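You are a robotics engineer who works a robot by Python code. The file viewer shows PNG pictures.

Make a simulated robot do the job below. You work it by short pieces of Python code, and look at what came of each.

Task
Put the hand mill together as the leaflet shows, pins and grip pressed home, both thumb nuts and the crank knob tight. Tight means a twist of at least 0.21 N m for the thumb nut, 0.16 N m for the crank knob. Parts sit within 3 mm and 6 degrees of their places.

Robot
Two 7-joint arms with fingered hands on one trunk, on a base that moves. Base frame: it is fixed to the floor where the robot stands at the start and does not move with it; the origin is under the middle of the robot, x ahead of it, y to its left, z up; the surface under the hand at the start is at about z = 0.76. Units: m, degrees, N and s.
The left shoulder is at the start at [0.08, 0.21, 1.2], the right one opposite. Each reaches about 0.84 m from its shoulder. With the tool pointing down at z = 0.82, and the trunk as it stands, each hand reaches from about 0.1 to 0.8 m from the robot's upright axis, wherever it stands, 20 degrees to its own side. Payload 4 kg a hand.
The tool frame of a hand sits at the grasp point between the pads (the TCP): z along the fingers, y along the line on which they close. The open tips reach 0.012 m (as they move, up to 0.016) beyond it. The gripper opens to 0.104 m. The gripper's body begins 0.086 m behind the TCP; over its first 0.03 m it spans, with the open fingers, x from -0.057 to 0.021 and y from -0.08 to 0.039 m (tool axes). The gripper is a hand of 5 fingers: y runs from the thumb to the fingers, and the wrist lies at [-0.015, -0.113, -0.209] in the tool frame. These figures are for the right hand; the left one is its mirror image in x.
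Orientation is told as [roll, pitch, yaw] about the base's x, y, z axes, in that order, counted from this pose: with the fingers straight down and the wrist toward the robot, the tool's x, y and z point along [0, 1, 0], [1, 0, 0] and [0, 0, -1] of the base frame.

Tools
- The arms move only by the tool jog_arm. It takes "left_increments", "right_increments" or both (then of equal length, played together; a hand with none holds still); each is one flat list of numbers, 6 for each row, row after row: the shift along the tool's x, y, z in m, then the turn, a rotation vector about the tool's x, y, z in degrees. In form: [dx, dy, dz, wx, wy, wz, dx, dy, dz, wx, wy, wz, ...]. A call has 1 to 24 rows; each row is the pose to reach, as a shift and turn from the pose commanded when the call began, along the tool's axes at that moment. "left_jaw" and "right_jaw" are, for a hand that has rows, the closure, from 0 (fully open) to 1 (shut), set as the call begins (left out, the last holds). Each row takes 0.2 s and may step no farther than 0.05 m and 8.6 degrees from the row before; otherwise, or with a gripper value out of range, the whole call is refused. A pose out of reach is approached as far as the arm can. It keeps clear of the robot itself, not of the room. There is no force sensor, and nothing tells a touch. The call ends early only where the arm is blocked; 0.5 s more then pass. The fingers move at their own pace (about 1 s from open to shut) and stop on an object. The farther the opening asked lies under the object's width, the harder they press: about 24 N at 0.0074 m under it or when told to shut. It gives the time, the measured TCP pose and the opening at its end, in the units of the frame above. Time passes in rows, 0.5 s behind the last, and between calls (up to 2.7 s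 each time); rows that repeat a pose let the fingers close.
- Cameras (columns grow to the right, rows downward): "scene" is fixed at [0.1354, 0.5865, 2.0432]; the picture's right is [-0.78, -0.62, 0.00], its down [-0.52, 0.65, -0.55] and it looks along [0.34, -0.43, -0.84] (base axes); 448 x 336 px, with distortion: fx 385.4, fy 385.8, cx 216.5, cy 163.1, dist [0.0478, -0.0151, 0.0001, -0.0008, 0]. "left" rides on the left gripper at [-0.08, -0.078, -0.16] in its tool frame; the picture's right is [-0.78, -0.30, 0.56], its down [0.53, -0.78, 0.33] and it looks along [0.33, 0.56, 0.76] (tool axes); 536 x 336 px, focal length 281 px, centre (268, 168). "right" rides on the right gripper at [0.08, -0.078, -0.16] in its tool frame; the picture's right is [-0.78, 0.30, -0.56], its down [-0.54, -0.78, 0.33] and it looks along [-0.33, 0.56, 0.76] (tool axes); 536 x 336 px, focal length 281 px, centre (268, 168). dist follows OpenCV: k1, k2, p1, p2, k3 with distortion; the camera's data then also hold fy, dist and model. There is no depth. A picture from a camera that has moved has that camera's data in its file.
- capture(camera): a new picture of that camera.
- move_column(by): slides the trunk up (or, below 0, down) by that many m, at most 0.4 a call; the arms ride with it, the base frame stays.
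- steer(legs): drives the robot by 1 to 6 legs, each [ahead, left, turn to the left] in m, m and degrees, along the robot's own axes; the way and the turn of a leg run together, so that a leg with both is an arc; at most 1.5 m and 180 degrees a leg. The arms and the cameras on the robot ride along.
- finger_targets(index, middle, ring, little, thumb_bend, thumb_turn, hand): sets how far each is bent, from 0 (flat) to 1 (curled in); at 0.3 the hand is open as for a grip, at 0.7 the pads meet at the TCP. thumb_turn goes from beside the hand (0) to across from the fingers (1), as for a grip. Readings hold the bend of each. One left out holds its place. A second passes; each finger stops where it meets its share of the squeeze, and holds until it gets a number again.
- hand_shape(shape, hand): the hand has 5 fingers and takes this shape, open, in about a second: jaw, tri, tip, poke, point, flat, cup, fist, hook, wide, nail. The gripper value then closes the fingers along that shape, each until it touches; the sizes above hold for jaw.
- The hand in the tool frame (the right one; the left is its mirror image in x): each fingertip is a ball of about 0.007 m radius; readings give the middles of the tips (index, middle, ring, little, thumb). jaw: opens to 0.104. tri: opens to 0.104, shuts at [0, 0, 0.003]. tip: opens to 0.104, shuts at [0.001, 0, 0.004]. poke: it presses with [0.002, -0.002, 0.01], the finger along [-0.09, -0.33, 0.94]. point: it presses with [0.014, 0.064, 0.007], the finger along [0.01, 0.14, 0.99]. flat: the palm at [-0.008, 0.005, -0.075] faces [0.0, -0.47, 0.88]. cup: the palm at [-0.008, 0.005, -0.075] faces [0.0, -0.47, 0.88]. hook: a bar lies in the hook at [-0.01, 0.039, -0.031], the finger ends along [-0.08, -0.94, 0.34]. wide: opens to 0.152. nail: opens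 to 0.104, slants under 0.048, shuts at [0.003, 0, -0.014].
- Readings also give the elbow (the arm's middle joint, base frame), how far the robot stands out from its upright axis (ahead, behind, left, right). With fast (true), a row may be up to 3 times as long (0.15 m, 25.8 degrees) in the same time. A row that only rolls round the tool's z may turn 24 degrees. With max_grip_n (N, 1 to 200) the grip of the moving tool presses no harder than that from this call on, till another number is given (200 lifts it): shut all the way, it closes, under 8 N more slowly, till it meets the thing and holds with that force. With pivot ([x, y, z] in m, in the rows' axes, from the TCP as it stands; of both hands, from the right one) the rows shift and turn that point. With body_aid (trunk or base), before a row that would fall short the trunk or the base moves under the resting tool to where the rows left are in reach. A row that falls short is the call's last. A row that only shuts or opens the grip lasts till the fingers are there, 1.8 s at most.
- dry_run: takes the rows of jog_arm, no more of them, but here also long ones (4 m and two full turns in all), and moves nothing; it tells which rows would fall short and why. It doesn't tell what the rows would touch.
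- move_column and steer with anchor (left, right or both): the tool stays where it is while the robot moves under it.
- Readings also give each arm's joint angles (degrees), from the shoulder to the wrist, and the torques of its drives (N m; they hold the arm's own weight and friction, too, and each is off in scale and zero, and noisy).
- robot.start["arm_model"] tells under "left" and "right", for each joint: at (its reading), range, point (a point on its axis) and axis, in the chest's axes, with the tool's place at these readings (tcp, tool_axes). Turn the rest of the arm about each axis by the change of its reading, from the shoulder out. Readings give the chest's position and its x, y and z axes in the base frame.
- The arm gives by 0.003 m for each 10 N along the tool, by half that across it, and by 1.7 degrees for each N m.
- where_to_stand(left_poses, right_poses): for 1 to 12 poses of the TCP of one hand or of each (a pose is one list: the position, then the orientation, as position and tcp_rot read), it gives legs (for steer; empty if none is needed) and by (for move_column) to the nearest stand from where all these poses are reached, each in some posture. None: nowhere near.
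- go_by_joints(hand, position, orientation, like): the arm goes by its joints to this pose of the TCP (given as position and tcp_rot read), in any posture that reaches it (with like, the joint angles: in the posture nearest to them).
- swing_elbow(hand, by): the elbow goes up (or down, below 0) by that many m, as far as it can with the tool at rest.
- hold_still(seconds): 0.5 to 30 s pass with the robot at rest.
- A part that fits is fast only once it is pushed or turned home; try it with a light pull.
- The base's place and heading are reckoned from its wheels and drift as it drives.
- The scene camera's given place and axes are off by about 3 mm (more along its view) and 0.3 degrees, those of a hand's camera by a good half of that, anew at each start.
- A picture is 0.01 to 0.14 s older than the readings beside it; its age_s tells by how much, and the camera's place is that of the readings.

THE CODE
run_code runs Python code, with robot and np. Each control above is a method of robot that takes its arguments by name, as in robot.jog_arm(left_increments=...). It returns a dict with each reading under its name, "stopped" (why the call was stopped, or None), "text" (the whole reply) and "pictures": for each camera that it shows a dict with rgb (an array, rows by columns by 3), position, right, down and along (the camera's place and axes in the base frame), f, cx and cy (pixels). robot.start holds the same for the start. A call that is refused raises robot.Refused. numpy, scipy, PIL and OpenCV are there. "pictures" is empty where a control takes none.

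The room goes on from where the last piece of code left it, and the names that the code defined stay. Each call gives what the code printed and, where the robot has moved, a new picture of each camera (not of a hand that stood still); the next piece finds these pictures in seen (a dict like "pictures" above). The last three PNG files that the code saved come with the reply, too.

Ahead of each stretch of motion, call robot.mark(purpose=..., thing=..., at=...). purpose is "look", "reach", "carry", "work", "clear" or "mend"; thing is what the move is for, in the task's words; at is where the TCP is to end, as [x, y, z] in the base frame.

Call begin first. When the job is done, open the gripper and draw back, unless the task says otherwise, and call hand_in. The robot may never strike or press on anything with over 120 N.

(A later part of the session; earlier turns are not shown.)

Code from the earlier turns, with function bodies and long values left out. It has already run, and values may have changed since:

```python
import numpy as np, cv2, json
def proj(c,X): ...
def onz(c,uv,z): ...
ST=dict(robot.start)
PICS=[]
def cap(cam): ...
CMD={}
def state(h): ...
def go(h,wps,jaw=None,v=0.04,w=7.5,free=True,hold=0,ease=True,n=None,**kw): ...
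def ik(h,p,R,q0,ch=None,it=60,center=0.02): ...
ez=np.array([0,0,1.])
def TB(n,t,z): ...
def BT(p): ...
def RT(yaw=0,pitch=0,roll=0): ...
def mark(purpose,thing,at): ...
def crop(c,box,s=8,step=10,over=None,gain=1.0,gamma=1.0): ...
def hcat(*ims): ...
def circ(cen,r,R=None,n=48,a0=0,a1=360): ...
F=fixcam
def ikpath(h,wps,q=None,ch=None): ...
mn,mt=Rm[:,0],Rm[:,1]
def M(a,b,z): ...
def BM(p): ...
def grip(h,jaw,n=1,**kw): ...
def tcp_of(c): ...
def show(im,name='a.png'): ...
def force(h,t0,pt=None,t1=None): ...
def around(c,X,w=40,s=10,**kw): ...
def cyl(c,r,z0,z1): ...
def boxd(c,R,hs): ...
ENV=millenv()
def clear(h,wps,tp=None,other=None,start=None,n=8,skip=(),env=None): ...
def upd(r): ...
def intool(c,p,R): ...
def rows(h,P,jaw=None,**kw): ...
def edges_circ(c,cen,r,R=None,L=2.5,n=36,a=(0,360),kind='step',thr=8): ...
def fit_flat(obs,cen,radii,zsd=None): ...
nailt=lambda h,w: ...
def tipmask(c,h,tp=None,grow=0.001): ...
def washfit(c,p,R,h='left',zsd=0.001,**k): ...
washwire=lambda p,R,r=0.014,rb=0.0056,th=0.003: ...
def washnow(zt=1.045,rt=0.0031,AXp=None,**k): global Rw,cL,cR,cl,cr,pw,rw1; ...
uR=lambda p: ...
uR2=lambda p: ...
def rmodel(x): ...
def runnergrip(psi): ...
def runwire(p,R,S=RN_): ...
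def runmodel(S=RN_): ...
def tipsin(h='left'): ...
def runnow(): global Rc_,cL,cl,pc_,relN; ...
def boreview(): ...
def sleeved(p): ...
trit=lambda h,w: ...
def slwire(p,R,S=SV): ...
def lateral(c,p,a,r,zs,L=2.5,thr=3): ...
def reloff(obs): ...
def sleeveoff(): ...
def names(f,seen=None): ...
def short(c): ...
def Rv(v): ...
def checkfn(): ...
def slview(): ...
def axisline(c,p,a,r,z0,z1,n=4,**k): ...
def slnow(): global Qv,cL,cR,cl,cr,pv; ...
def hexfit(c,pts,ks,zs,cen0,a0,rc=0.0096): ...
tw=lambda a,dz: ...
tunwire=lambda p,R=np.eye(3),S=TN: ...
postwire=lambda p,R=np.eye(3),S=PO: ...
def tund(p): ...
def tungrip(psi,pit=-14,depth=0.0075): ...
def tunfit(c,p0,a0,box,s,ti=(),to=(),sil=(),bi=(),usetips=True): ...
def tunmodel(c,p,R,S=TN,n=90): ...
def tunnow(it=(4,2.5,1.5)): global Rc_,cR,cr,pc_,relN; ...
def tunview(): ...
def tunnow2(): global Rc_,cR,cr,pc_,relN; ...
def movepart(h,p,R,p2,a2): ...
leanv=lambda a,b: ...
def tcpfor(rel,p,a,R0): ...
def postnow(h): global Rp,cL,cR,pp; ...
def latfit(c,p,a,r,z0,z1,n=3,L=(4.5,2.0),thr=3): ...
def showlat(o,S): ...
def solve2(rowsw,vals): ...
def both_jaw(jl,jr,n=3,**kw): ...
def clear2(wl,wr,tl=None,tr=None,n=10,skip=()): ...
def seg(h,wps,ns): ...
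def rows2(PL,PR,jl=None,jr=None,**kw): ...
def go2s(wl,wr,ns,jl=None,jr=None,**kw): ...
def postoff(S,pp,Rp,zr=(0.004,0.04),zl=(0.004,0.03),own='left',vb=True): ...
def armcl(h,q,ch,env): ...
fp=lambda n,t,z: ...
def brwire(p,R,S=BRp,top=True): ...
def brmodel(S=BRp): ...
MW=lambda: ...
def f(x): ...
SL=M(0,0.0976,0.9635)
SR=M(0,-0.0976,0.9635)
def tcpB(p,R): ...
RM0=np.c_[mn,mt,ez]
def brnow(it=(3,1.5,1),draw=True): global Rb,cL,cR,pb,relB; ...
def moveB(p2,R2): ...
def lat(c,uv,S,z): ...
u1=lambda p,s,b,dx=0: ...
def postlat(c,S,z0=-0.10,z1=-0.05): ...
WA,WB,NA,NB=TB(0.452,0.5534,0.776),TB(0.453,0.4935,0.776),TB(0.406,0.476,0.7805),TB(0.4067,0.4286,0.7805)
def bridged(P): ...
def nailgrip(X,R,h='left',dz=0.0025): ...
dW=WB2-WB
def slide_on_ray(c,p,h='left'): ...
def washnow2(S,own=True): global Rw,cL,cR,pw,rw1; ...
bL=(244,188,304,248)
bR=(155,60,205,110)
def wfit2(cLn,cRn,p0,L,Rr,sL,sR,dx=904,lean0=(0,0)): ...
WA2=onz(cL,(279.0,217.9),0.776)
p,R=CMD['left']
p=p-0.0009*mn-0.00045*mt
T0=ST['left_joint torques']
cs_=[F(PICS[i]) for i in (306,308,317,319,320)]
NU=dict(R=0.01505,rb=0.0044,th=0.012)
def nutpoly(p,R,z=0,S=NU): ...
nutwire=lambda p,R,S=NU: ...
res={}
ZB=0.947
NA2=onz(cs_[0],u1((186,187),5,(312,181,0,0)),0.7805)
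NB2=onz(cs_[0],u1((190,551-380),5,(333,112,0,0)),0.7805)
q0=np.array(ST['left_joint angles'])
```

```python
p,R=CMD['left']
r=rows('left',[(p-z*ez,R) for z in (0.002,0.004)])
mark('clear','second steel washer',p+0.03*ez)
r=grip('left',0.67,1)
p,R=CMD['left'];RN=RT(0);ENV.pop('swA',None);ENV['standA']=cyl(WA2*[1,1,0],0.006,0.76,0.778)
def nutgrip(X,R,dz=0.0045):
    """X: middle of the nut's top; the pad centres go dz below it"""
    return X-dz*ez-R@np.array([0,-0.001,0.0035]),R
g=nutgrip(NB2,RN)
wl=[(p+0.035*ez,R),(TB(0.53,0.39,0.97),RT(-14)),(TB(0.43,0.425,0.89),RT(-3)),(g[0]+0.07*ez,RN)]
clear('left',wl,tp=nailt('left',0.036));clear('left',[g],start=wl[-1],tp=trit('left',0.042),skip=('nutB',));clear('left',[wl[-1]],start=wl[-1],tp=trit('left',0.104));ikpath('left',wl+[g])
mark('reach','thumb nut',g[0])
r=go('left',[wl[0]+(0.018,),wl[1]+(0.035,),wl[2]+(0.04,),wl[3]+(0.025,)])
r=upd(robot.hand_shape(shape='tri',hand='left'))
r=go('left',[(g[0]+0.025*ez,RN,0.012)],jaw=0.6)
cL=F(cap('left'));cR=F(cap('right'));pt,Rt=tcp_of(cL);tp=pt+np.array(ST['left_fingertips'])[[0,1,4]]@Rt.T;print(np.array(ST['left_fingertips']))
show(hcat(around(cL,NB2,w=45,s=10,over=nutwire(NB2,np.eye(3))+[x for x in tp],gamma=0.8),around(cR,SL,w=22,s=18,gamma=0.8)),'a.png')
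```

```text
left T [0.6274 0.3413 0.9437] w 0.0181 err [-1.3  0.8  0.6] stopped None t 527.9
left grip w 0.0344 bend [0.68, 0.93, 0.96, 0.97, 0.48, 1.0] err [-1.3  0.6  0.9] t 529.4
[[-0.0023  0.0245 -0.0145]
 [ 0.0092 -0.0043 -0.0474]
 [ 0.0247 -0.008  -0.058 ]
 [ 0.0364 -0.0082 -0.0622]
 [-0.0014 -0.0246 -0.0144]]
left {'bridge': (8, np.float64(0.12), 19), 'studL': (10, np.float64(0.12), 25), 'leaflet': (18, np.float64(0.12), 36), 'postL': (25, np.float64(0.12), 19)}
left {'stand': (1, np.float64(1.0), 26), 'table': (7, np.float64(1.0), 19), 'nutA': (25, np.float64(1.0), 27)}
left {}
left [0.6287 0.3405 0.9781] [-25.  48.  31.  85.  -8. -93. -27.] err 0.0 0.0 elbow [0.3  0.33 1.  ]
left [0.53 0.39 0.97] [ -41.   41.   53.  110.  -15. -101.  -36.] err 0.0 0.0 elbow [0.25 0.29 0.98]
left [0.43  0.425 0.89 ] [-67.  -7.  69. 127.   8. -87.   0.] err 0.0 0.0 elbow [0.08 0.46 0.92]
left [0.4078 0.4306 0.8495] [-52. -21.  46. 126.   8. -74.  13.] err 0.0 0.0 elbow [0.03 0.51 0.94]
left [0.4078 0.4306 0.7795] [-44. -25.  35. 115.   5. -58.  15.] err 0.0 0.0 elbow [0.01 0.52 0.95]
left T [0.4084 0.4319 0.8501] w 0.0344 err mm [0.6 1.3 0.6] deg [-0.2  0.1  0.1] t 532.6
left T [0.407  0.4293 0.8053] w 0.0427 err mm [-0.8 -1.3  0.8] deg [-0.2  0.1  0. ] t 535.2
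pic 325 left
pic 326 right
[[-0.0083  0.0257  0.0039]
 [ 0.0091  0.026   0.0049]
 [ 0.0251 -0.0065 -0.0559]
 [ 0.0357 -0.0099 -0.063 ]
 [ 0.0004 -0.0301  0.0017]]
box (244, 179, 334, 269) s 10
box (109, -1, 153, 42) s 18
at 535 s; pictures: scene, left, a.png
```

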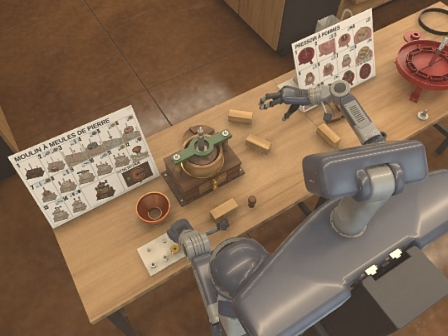

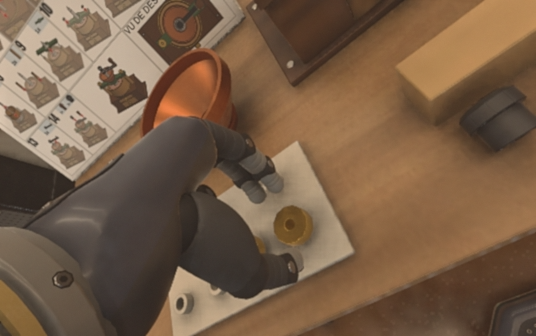

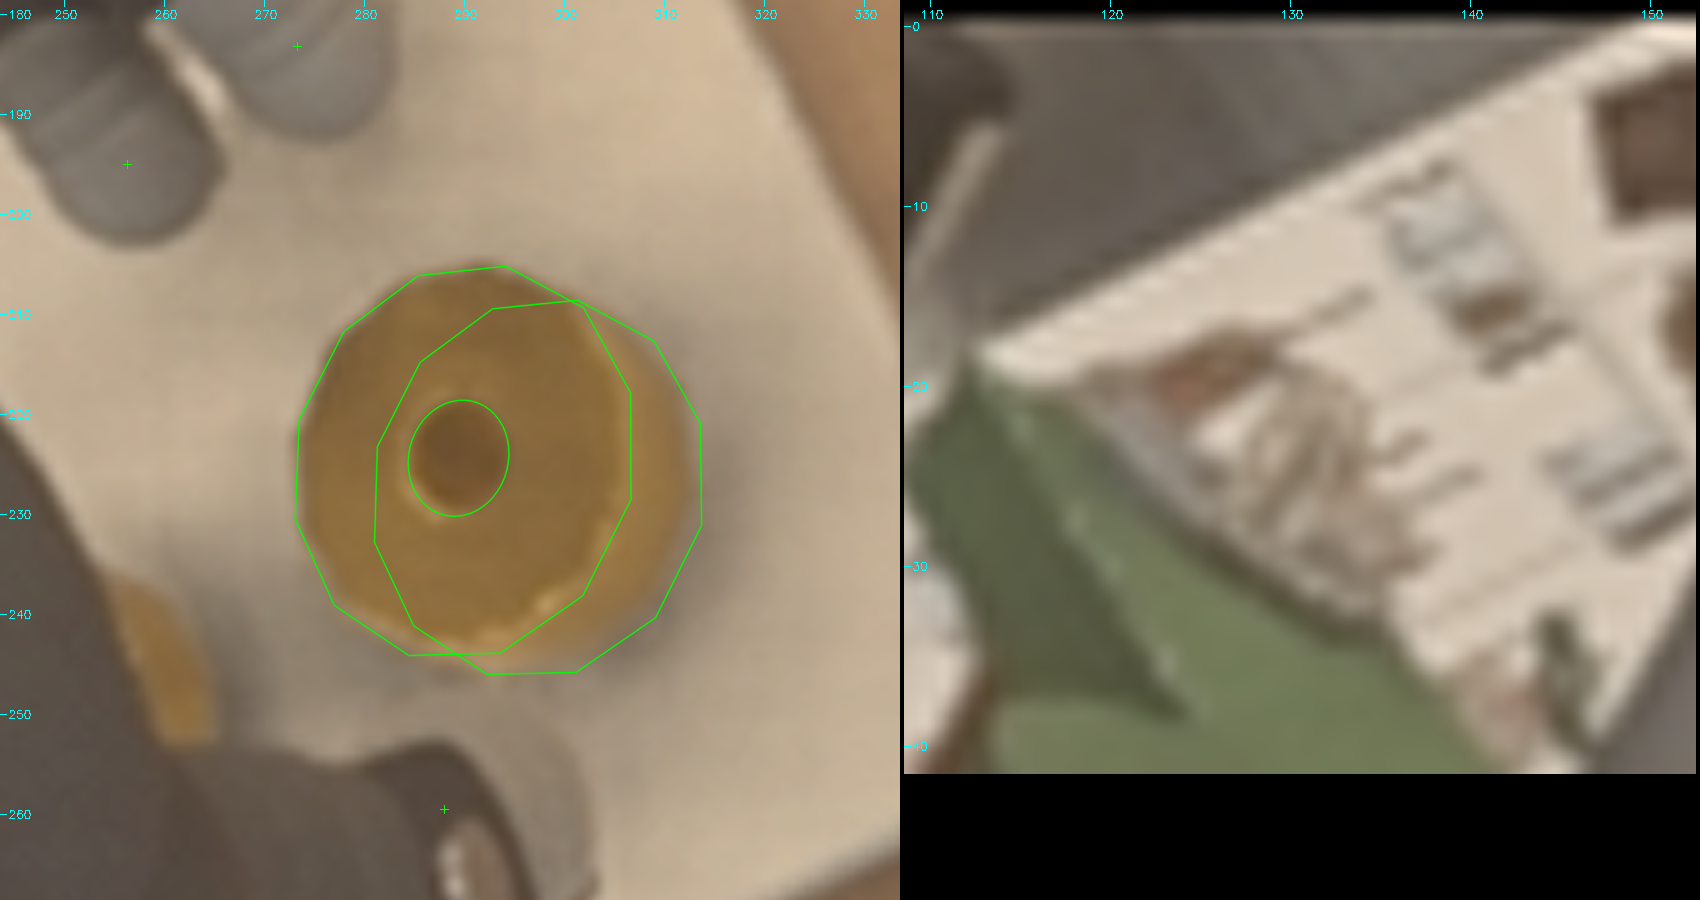

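```python
c325=cL;NU['R']=0.0149;NB2=onz(cL,(289.3,224.1),0.7805);g=nutgrip(NB2,RN)
r=go('left',[(g[0]+0.005*ez,RN,0.01),g+(0.004,)],jaw=0.635)
r=grip('left',1.0,2,max_grip_n=14)
cL=F(cap('left'));pt,Rt=tcp_of(cL);tp=pt+np.array(ST['left_fingertips'])[[0,1,4]]@Rt.T;print('tips r',np.linalg.norm((tp-NB2)[:,:2],axis=1).round(4),'z',(tp[:,2]-0.7805).round(4))
relU=intool(cL,NB2,np.eye(3));print(relU[0]);im1=around(cL,NB2,w=40,s=11,over=nutwire(NB2,np.eye(3))[::2],gamma=0.8)
p,R=CMD['left'];mark('carry','thumb nut',SR)
r=rows('left',[(p+z*ez,R) for z in (0.005,0.013,0.024,0.036)])
cL=F(cap('left'));pt,Rt=tcp_of(cL);pn,Rn=pt+Rt@relU[0],Rt@relU[1];print(np.array(ST['left_fingertips'])[[0,1,4]])
show(hcat(im1,around(cL,pn,w=40,s=11,over=nutwire(pn,Rn)[::2],gamma=0.8)),'a.png')
```

```text
left T [0.4094 0.431  0.7802] w 0.0397 err mm [1.4 0.5 0.7] deg [-0.2 -0.2  0.1] t 536.6
left grip w 0.0224 bend [0.63, 0.63, 0.97, 0.98, 0.6, 1.0] err [-0.5  0.4 -2.2] t 538.1
[[-0.0097  0.016   0.0041]
 [ 0.0083  0.0167  0.0037]
 [ 0.0251 -0.0067 -0.0569]
 [ 0.0356 -0.0084 -0.0648]
 [ 0.0002 -0.0195  0.0029]]
pic 327 left
tips r [0.0195 0.0198 0.0184] z [-0.0076 -0.0072 -0.0063]
[-0.0003 -0.0011 -0.0034]
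box (230, 177, 310, 257) s 11
left T [0.4087 0.4298 0.8152] w 0.0204 err [ 0.6 -0.8 -0.3] stopped None t 539.4
pic 328 left
[[-0.0075  0.0156  0.0038]
 [ 0.0083  0.0167  0.0037]
 [ 0.0002 -0.0195  0.0029]]
box (230, 177, 310, 257) s 11
at 539 s; pictures: scene, left, a.png
```

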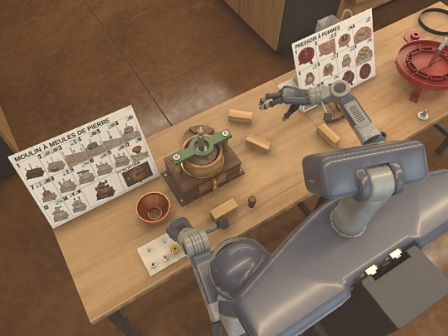

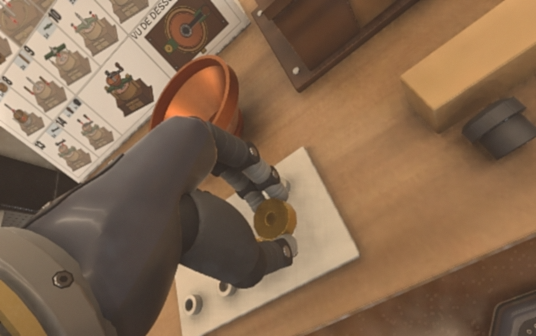

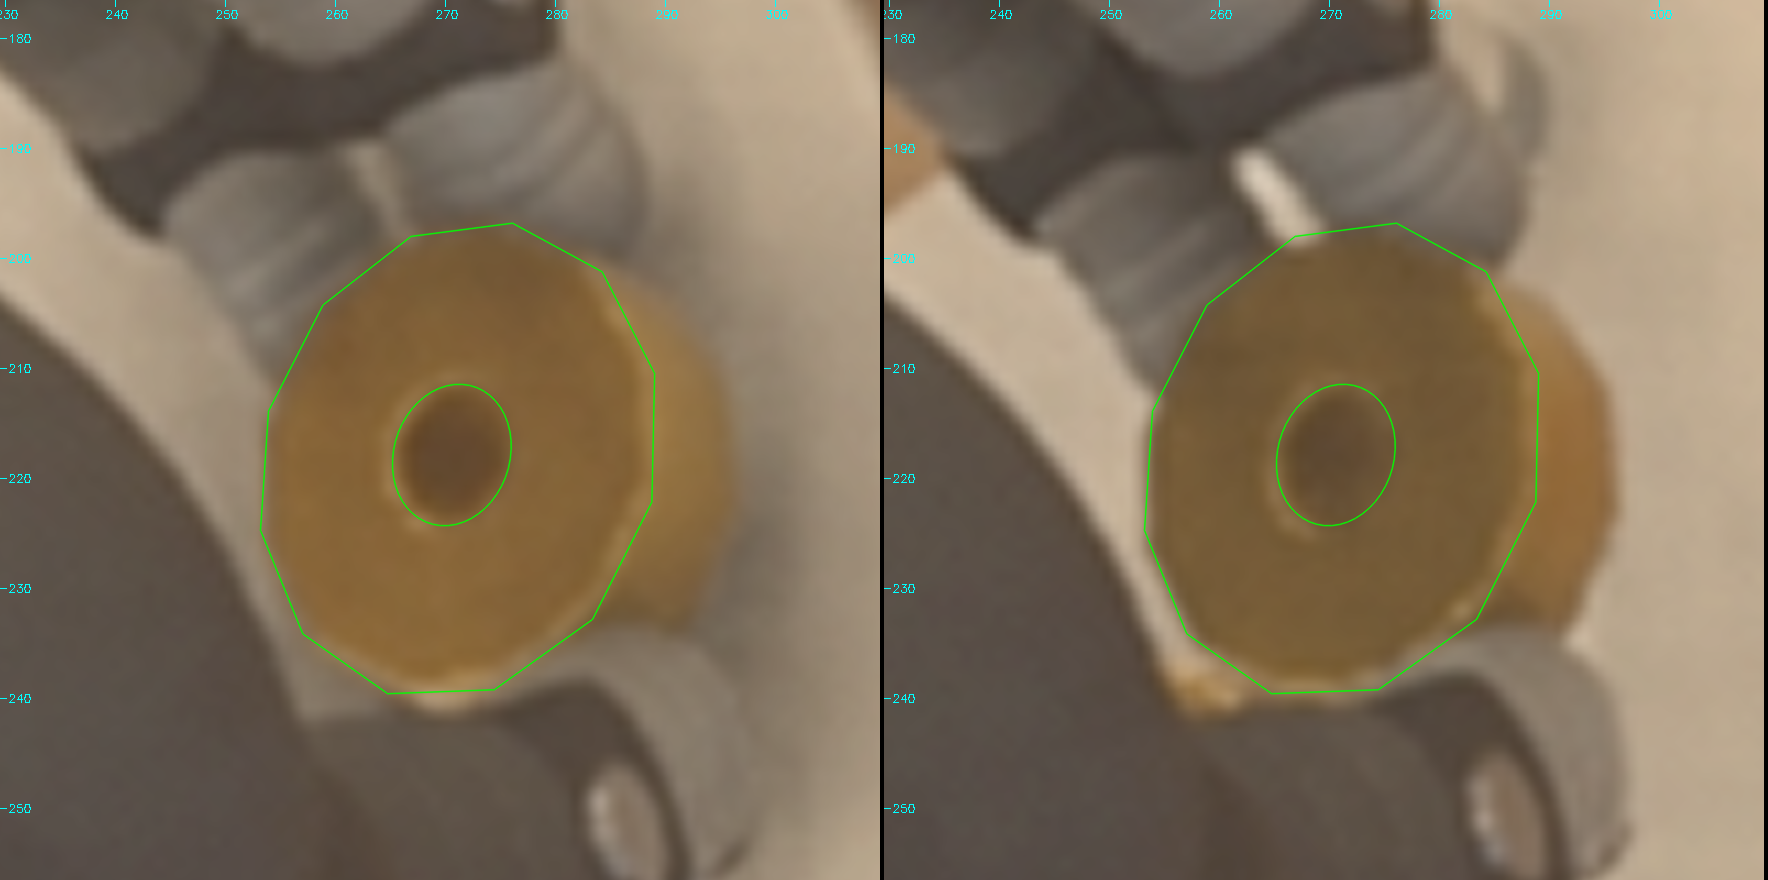

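```python
relU=(relU[0]+np.array([0.0003,0,0]),relU[1]);R3=RT(28);w3=(SR+0.0175*ez-R3@relU[0],R3)
wl=[(TB(0.43,0.40,0.90),RT(3)),(TB(0.47,0.30,0.985),RT(10)),(TB(0.53,0.17,1.0),RT(20)),(w3[0]+0.012*ez-0.02*mn,R3),(w3[0]+0.003*ez,R3),w3]
clear('left',wl,skip=('nutB',));ikpath('left',wl)
for yw in (28,0,-45,-90): g_=(w3[0]-0.016*ez,RT(yw));clear('left',[g_],start=g_,n=1,tp=trit('left',0.042),skip=('studR','postR'))
```

```text
left {'studR': (10, np.float64(6.0), 51), 'bridge': (20, np.float64(6.0), 51), 'spindle': (30, np.float64(6.0), 36)}
left [0.43 0.4  0.9 ] [-37.  -1.  31. 128.  -5. -91.   7.] err 0.0 0.0 elbow [0.09 0.43 0.91]
left [0.47  0.3   0.985] [ -58.   32.   35.  117.  -38. -105.    9.] err 0.1 0.0 elbow [0.18 0.3  0.95]
left [0.53 0.17 1.  ] [-67.  54.  37.  85. -59. -95.  31.] err 0.0 0.0 elbow [0.19 0.21 1.02]
left [0.6108 0.1434 0.9896] [-59.  67.  43.  57. -69. -85.  45.] err 0.0 0.0 elbow [0.24 0.19 1.08]
left [0.6308 0.1436 0.9806] [-57.  69.  47.  51. -73. -81.  47.] err 0.0 0.0 elbow [0.25 0.19 1.09]
left [0.6308 0.1436 0.9776] [-59.  71.  54.  51. -78. -78.  46.] err 0.0 0.0 elbow [0.24 0.18 1.1 ]
left {'bridge': (5, np.float64(1.0), 27), 'sleeve': (24, np.float64(1.0), 36), 'spindle': (27, np.float64(1.0), 36)}
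left {'bridge': (7, np.float64(1.0), 51)}
left {'bridge': (4, np.float64(1.0), 51)}
left {'bridge': (4, np.float64(1.0), 51), 'spindle': (29, np.float64(1.0), 52)}
at 539 s; pictures: none, as the robot has not moved
```

```python
r=go('left',[wl[0]+(0.03,),wl[1]+(0.035,),wl[2]+(0.035,),wl[3]+(0.03,),wl[4]+(0.01,),wl[5]+(0.004,)],hold=1)
ZW=ZB+0.0035
def nutnow(S,wl=40,sl=11,wr=28,sr=16,ov=True):
    global cL,cR,pn,Rn,bL,bR
    cL=F(cap('left'));cR=F(cap('right'));pt,Rt=tcp_of(cL);pn,Rn=pt+Rt@relU[0],Rt@relU[1]
    st=[(circ(S,0.0032),(255,0,0)),(circ(np.r_[S[:2],ZW],0.012),(255,0,0))]
    u,v=proj(cL,S[None])[0];bL=(int(u-wl),int(v-wl),int(u+wl),int(v+wl));u,v=proj(cR,S[None])[0];bR=(int(u-wr),int(v-wr),int(u+wr),int(v+wr));print(bL,bR)
    show(hcat(crop(cL,bL,s=sl,gamma=0.8),crop(cR,bR,s=sr,gamma=0.8)),'a.png')
    if ov: show(hcat(crop(cL,bL,s=sl,over=nutwire(pn,Rn)+st,gamma=0.8),crop(cR,bR,s=sr,over=nutwire(pn,Rn)+st,gamma=0.8)),'b.png')
    print('nut top',((BM(pn)-BM(S))*1000).round(1),np.array(ST['left_fingertips'])[[0,1,4]].tolist(),ST['left_joint angles'],BT(np.array(ST['left_elbow'])).round(2))
nutnow(SR)
```

```text
left T [0.6309 0.1432 0.9767] w 0.02 err mm [ 0.1 -0.4 -0.9] deg [-0.1  0.   0.2] t 544.1
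pic 329 left
pic 330 right
(242, 183, 322, 263) (151, 59, 207, 115)
nut top [ 0.6  0.  16. ] [[-0.0084, 0.015, 0.0044], [0.0083, 0.0167, 0.0037], [0.0007, -0.0202, 0.0032]] [-46.0, 62.2, 16.9, 52.3, -47.4, -91.3, 52.9] [0.29 0.24 1.05]
at 544 s; pictures: scene, left, a.png, b.png
```

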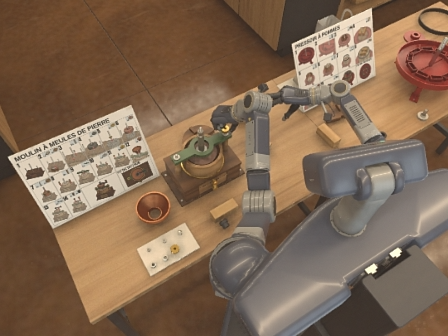

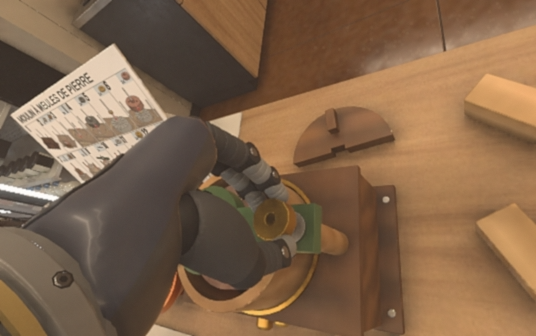

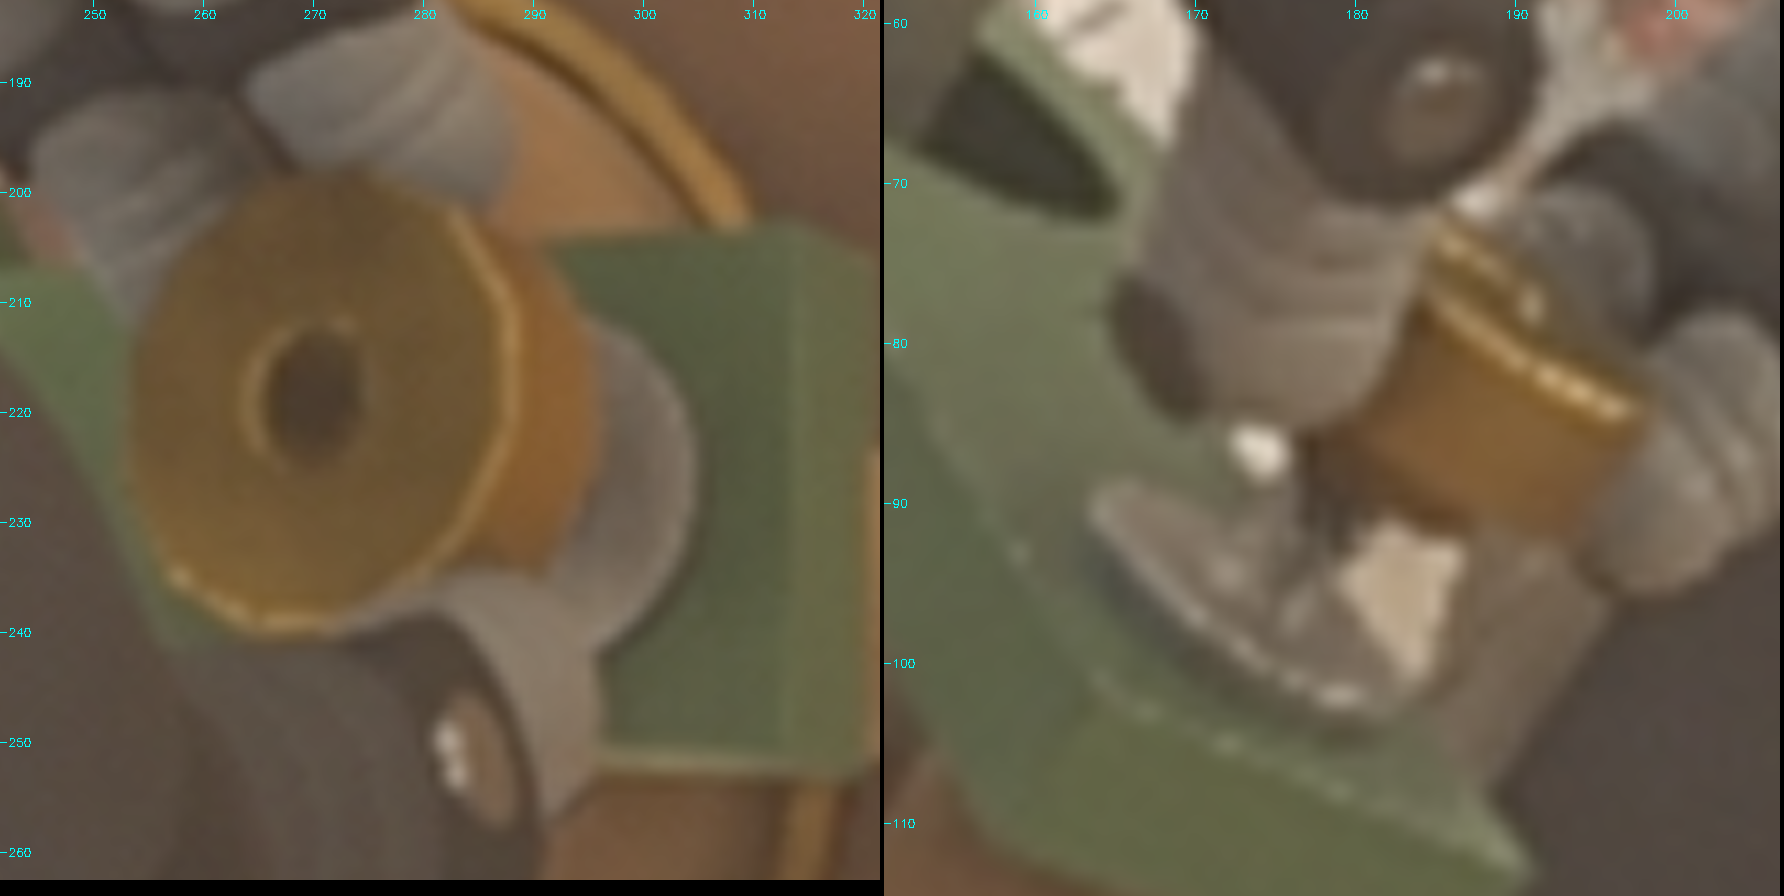

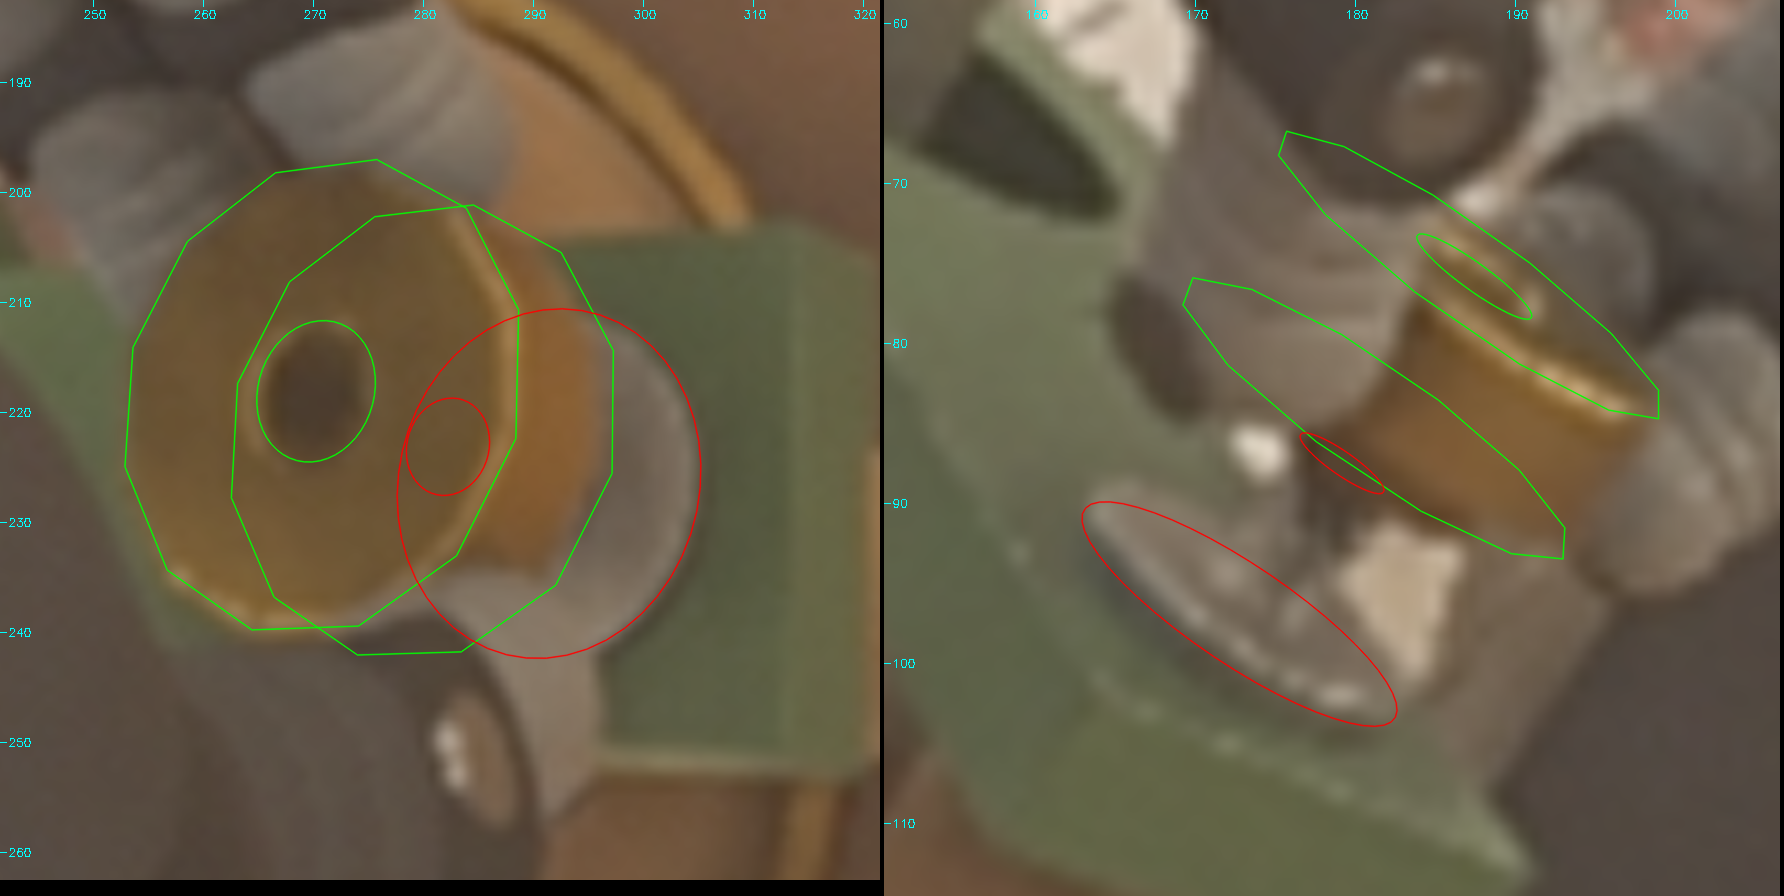

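```python
NU['th']=0.011
p,R=CMD['left'];p=p-0.0004*mn;T0=ST['left_joint torques']
r=rows('left',[(p-z*ez,R) for z in (0.002,0.004,0.006,0.008)]);print(force('left',T0))
nutnow(SR)
```

```text
left T [0.6309 0.143  0.9695] w 0.0203 err [ 0.4 -0.5  0.1] stopped None t 545.3
(array([ 0.5,  1.4, -0.8]), array([-0.4,  0.6,  0.3, -0.6, -0.1, -0. ,  0. ]))
pic 331 left
pic 332 right
(236, 180, 316, 260) (152, 58, 208, 114)
nut top [ 0.3 -0.7  9.2] [[-0.0084, 0.015, 0.0044], [0.0083, 0.0167, 0.0037], [0.0007, -0.0202, 0.0032]] [-46.1, 61.4, 16.9, 52.5, -47.3, -90.8, 53.3] [0.29 0.24 1.05]
at 545 s; pictures: scene, left, a.png, b.png
```

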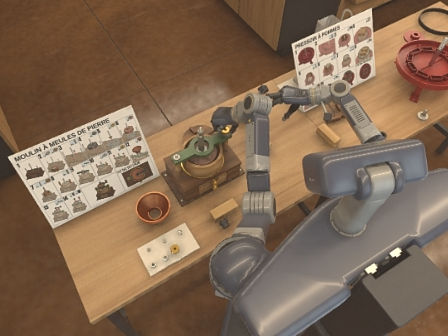

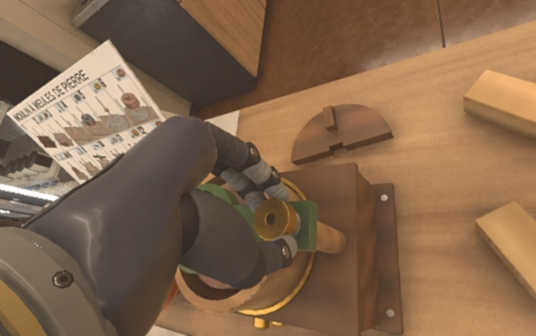

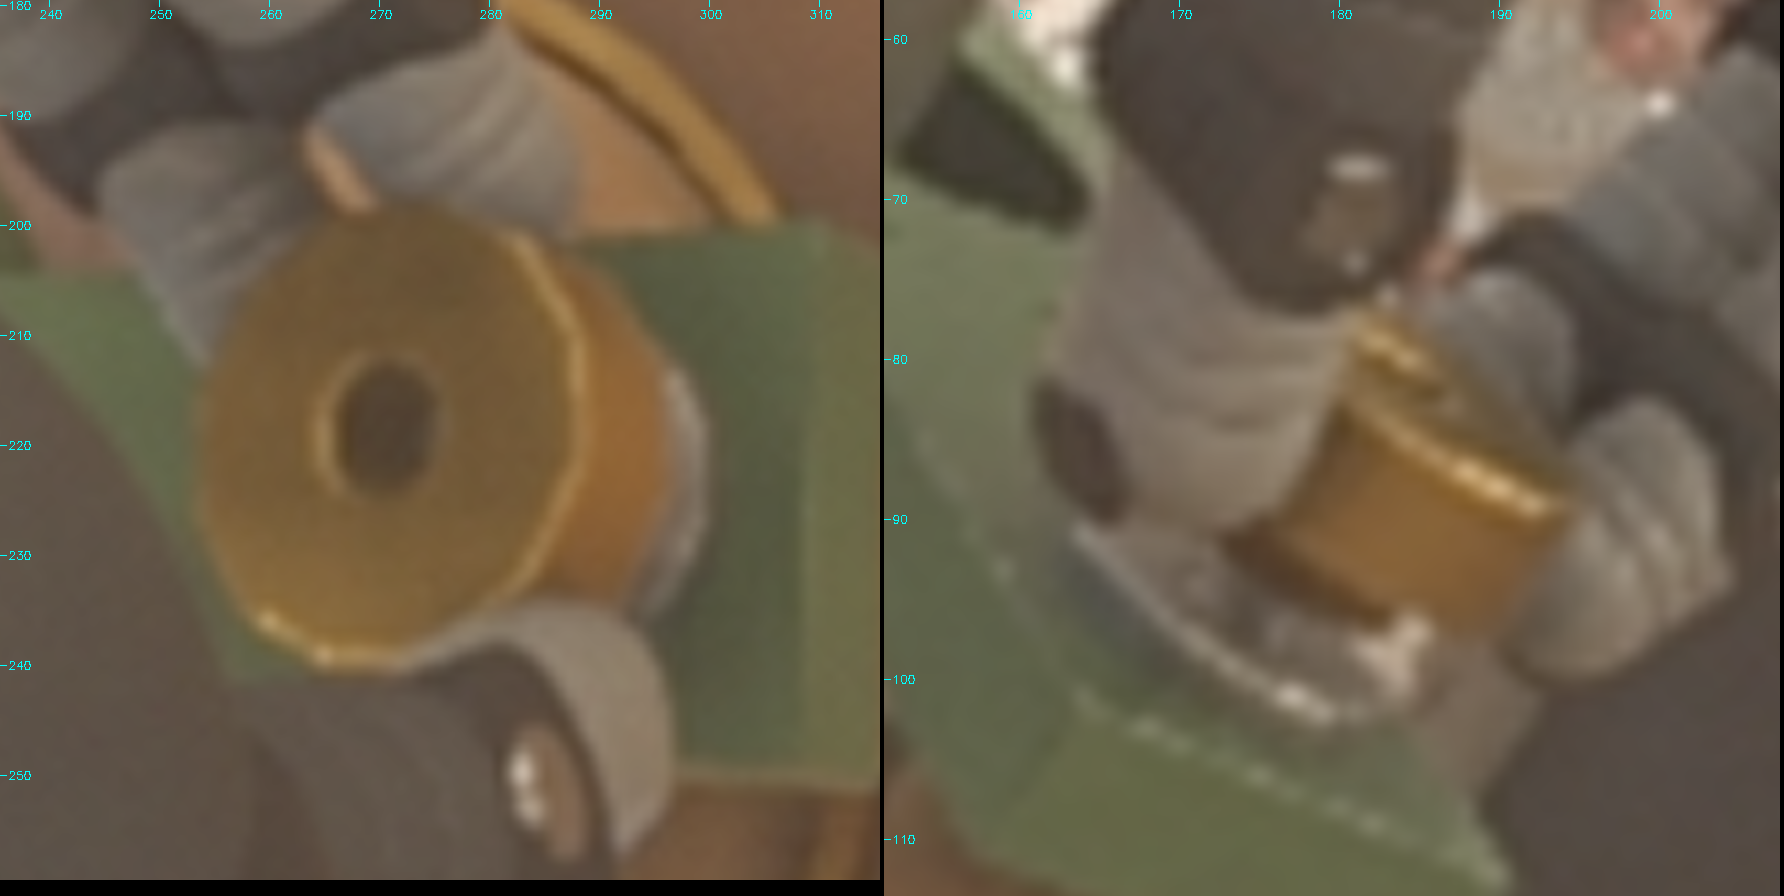

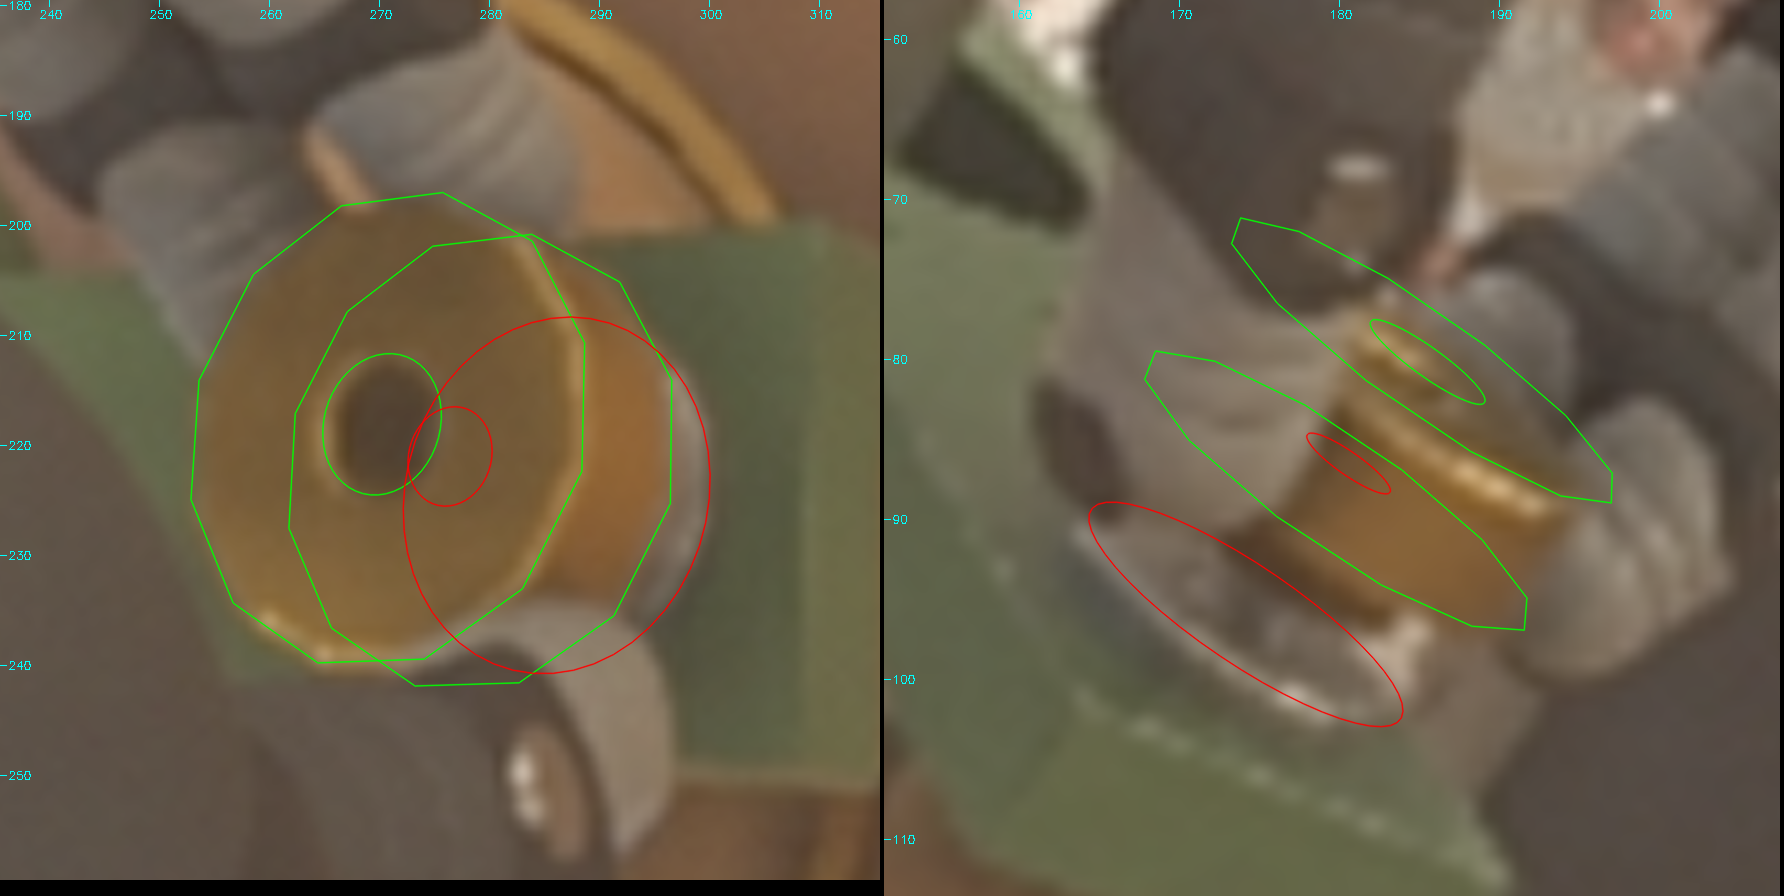

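```python
import inspect
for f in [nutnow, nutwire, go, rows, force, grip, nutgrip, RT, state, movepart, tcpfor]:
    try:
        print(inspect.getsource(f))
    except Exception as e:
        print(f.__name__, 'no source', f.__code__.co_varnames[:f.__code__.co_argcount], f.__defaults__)
print(relU)
print(NU)
nutnow(SR)
```

```text
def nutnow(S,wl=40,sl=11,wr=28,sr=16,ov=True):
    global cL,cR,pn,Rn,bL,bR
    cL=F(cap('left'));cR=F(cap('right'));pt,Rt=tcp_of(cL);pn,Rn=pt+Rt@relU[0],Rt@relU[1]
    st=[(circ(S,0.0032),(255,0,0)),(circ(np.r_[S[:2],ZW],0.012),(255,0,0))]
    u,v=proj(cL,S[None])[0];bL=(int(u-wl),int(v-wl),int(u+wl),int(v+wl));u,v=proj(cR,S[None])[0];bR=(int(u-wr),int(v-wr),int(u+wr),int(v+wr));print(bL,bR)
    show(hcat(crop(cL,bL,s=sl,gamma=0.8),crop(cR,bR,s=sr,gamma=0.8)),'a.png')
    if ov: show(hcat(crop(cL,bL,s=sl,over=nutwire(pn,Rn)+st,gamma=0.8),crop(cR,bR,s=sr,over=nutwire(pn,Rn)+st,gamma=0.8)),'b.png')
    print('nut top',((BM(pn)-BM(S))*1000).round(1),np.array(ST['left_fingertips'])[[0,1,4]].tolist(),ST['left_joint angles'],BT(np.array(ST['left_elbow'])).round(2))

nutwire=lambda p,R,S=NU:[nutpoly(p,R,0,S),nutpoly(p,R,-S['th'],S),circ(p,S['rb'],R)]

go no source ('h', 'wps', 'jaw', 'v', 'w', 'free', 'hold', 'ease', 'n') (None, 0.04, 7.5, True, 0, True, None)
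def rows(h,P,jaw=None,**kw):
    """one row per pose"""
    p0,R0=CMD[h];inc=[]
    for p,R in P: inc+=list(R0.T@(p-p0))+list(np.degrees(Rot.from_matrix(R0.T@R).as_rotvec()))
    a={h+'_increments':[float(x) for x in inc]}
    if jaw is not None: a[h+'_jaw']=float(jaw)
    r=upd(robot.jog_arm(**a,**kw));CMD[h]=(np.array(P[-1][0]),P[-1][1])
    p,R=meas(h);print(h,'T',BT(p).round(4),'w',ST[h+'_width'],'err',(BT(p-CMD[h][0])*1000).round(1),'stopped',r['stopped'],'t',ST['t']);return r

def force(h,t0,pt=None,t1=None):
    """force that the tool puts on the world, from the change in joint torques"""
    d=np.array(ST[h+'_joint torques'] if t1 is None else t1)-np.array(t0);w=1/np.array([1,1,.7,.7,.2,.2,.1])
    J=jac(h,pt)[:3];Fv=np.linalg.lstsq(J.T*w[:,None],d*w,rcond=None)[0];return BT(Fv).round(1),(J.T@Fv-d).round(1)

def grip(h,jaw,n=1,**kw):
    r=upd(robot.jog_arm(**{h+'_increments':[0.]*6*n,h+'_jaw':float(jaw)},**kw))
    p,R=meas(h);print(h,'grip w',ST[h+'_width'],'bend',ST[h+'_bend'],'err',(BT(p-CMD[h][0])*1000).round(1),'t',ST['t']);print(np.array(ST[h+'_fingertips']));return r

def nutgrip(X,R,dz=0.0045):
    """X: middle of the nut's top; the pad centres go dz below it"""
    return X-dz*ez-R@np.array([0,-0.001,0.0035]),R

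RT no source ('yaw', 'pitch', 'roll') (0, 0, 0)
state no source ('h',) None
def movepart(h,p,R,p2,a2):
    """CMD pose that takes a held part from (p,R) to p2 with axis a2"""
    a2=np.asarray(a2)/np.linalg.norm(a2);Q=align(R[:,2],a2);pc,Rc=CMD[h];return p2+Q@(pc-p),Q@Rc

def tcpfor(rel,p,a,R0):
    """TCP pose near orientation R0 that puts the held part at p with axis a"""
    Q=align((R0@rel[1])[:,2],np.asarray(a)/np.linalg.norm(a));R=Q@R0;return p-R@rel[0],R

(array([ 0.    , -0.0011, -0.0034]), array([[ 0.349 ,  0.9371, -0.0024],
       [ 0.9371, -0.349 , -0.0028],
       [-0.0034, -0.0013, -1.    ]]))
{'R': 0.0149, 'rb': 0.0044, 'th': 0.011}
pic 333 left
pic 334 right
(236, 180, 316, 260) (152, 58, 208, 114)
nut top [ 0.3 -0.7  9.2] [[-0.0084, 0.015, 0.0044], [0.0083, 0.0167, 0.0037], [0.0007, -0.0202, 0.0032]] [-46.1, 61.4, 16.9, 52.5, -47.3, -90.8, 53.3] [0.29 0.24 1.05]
at 545 s; pictures: a.png, b.png
```

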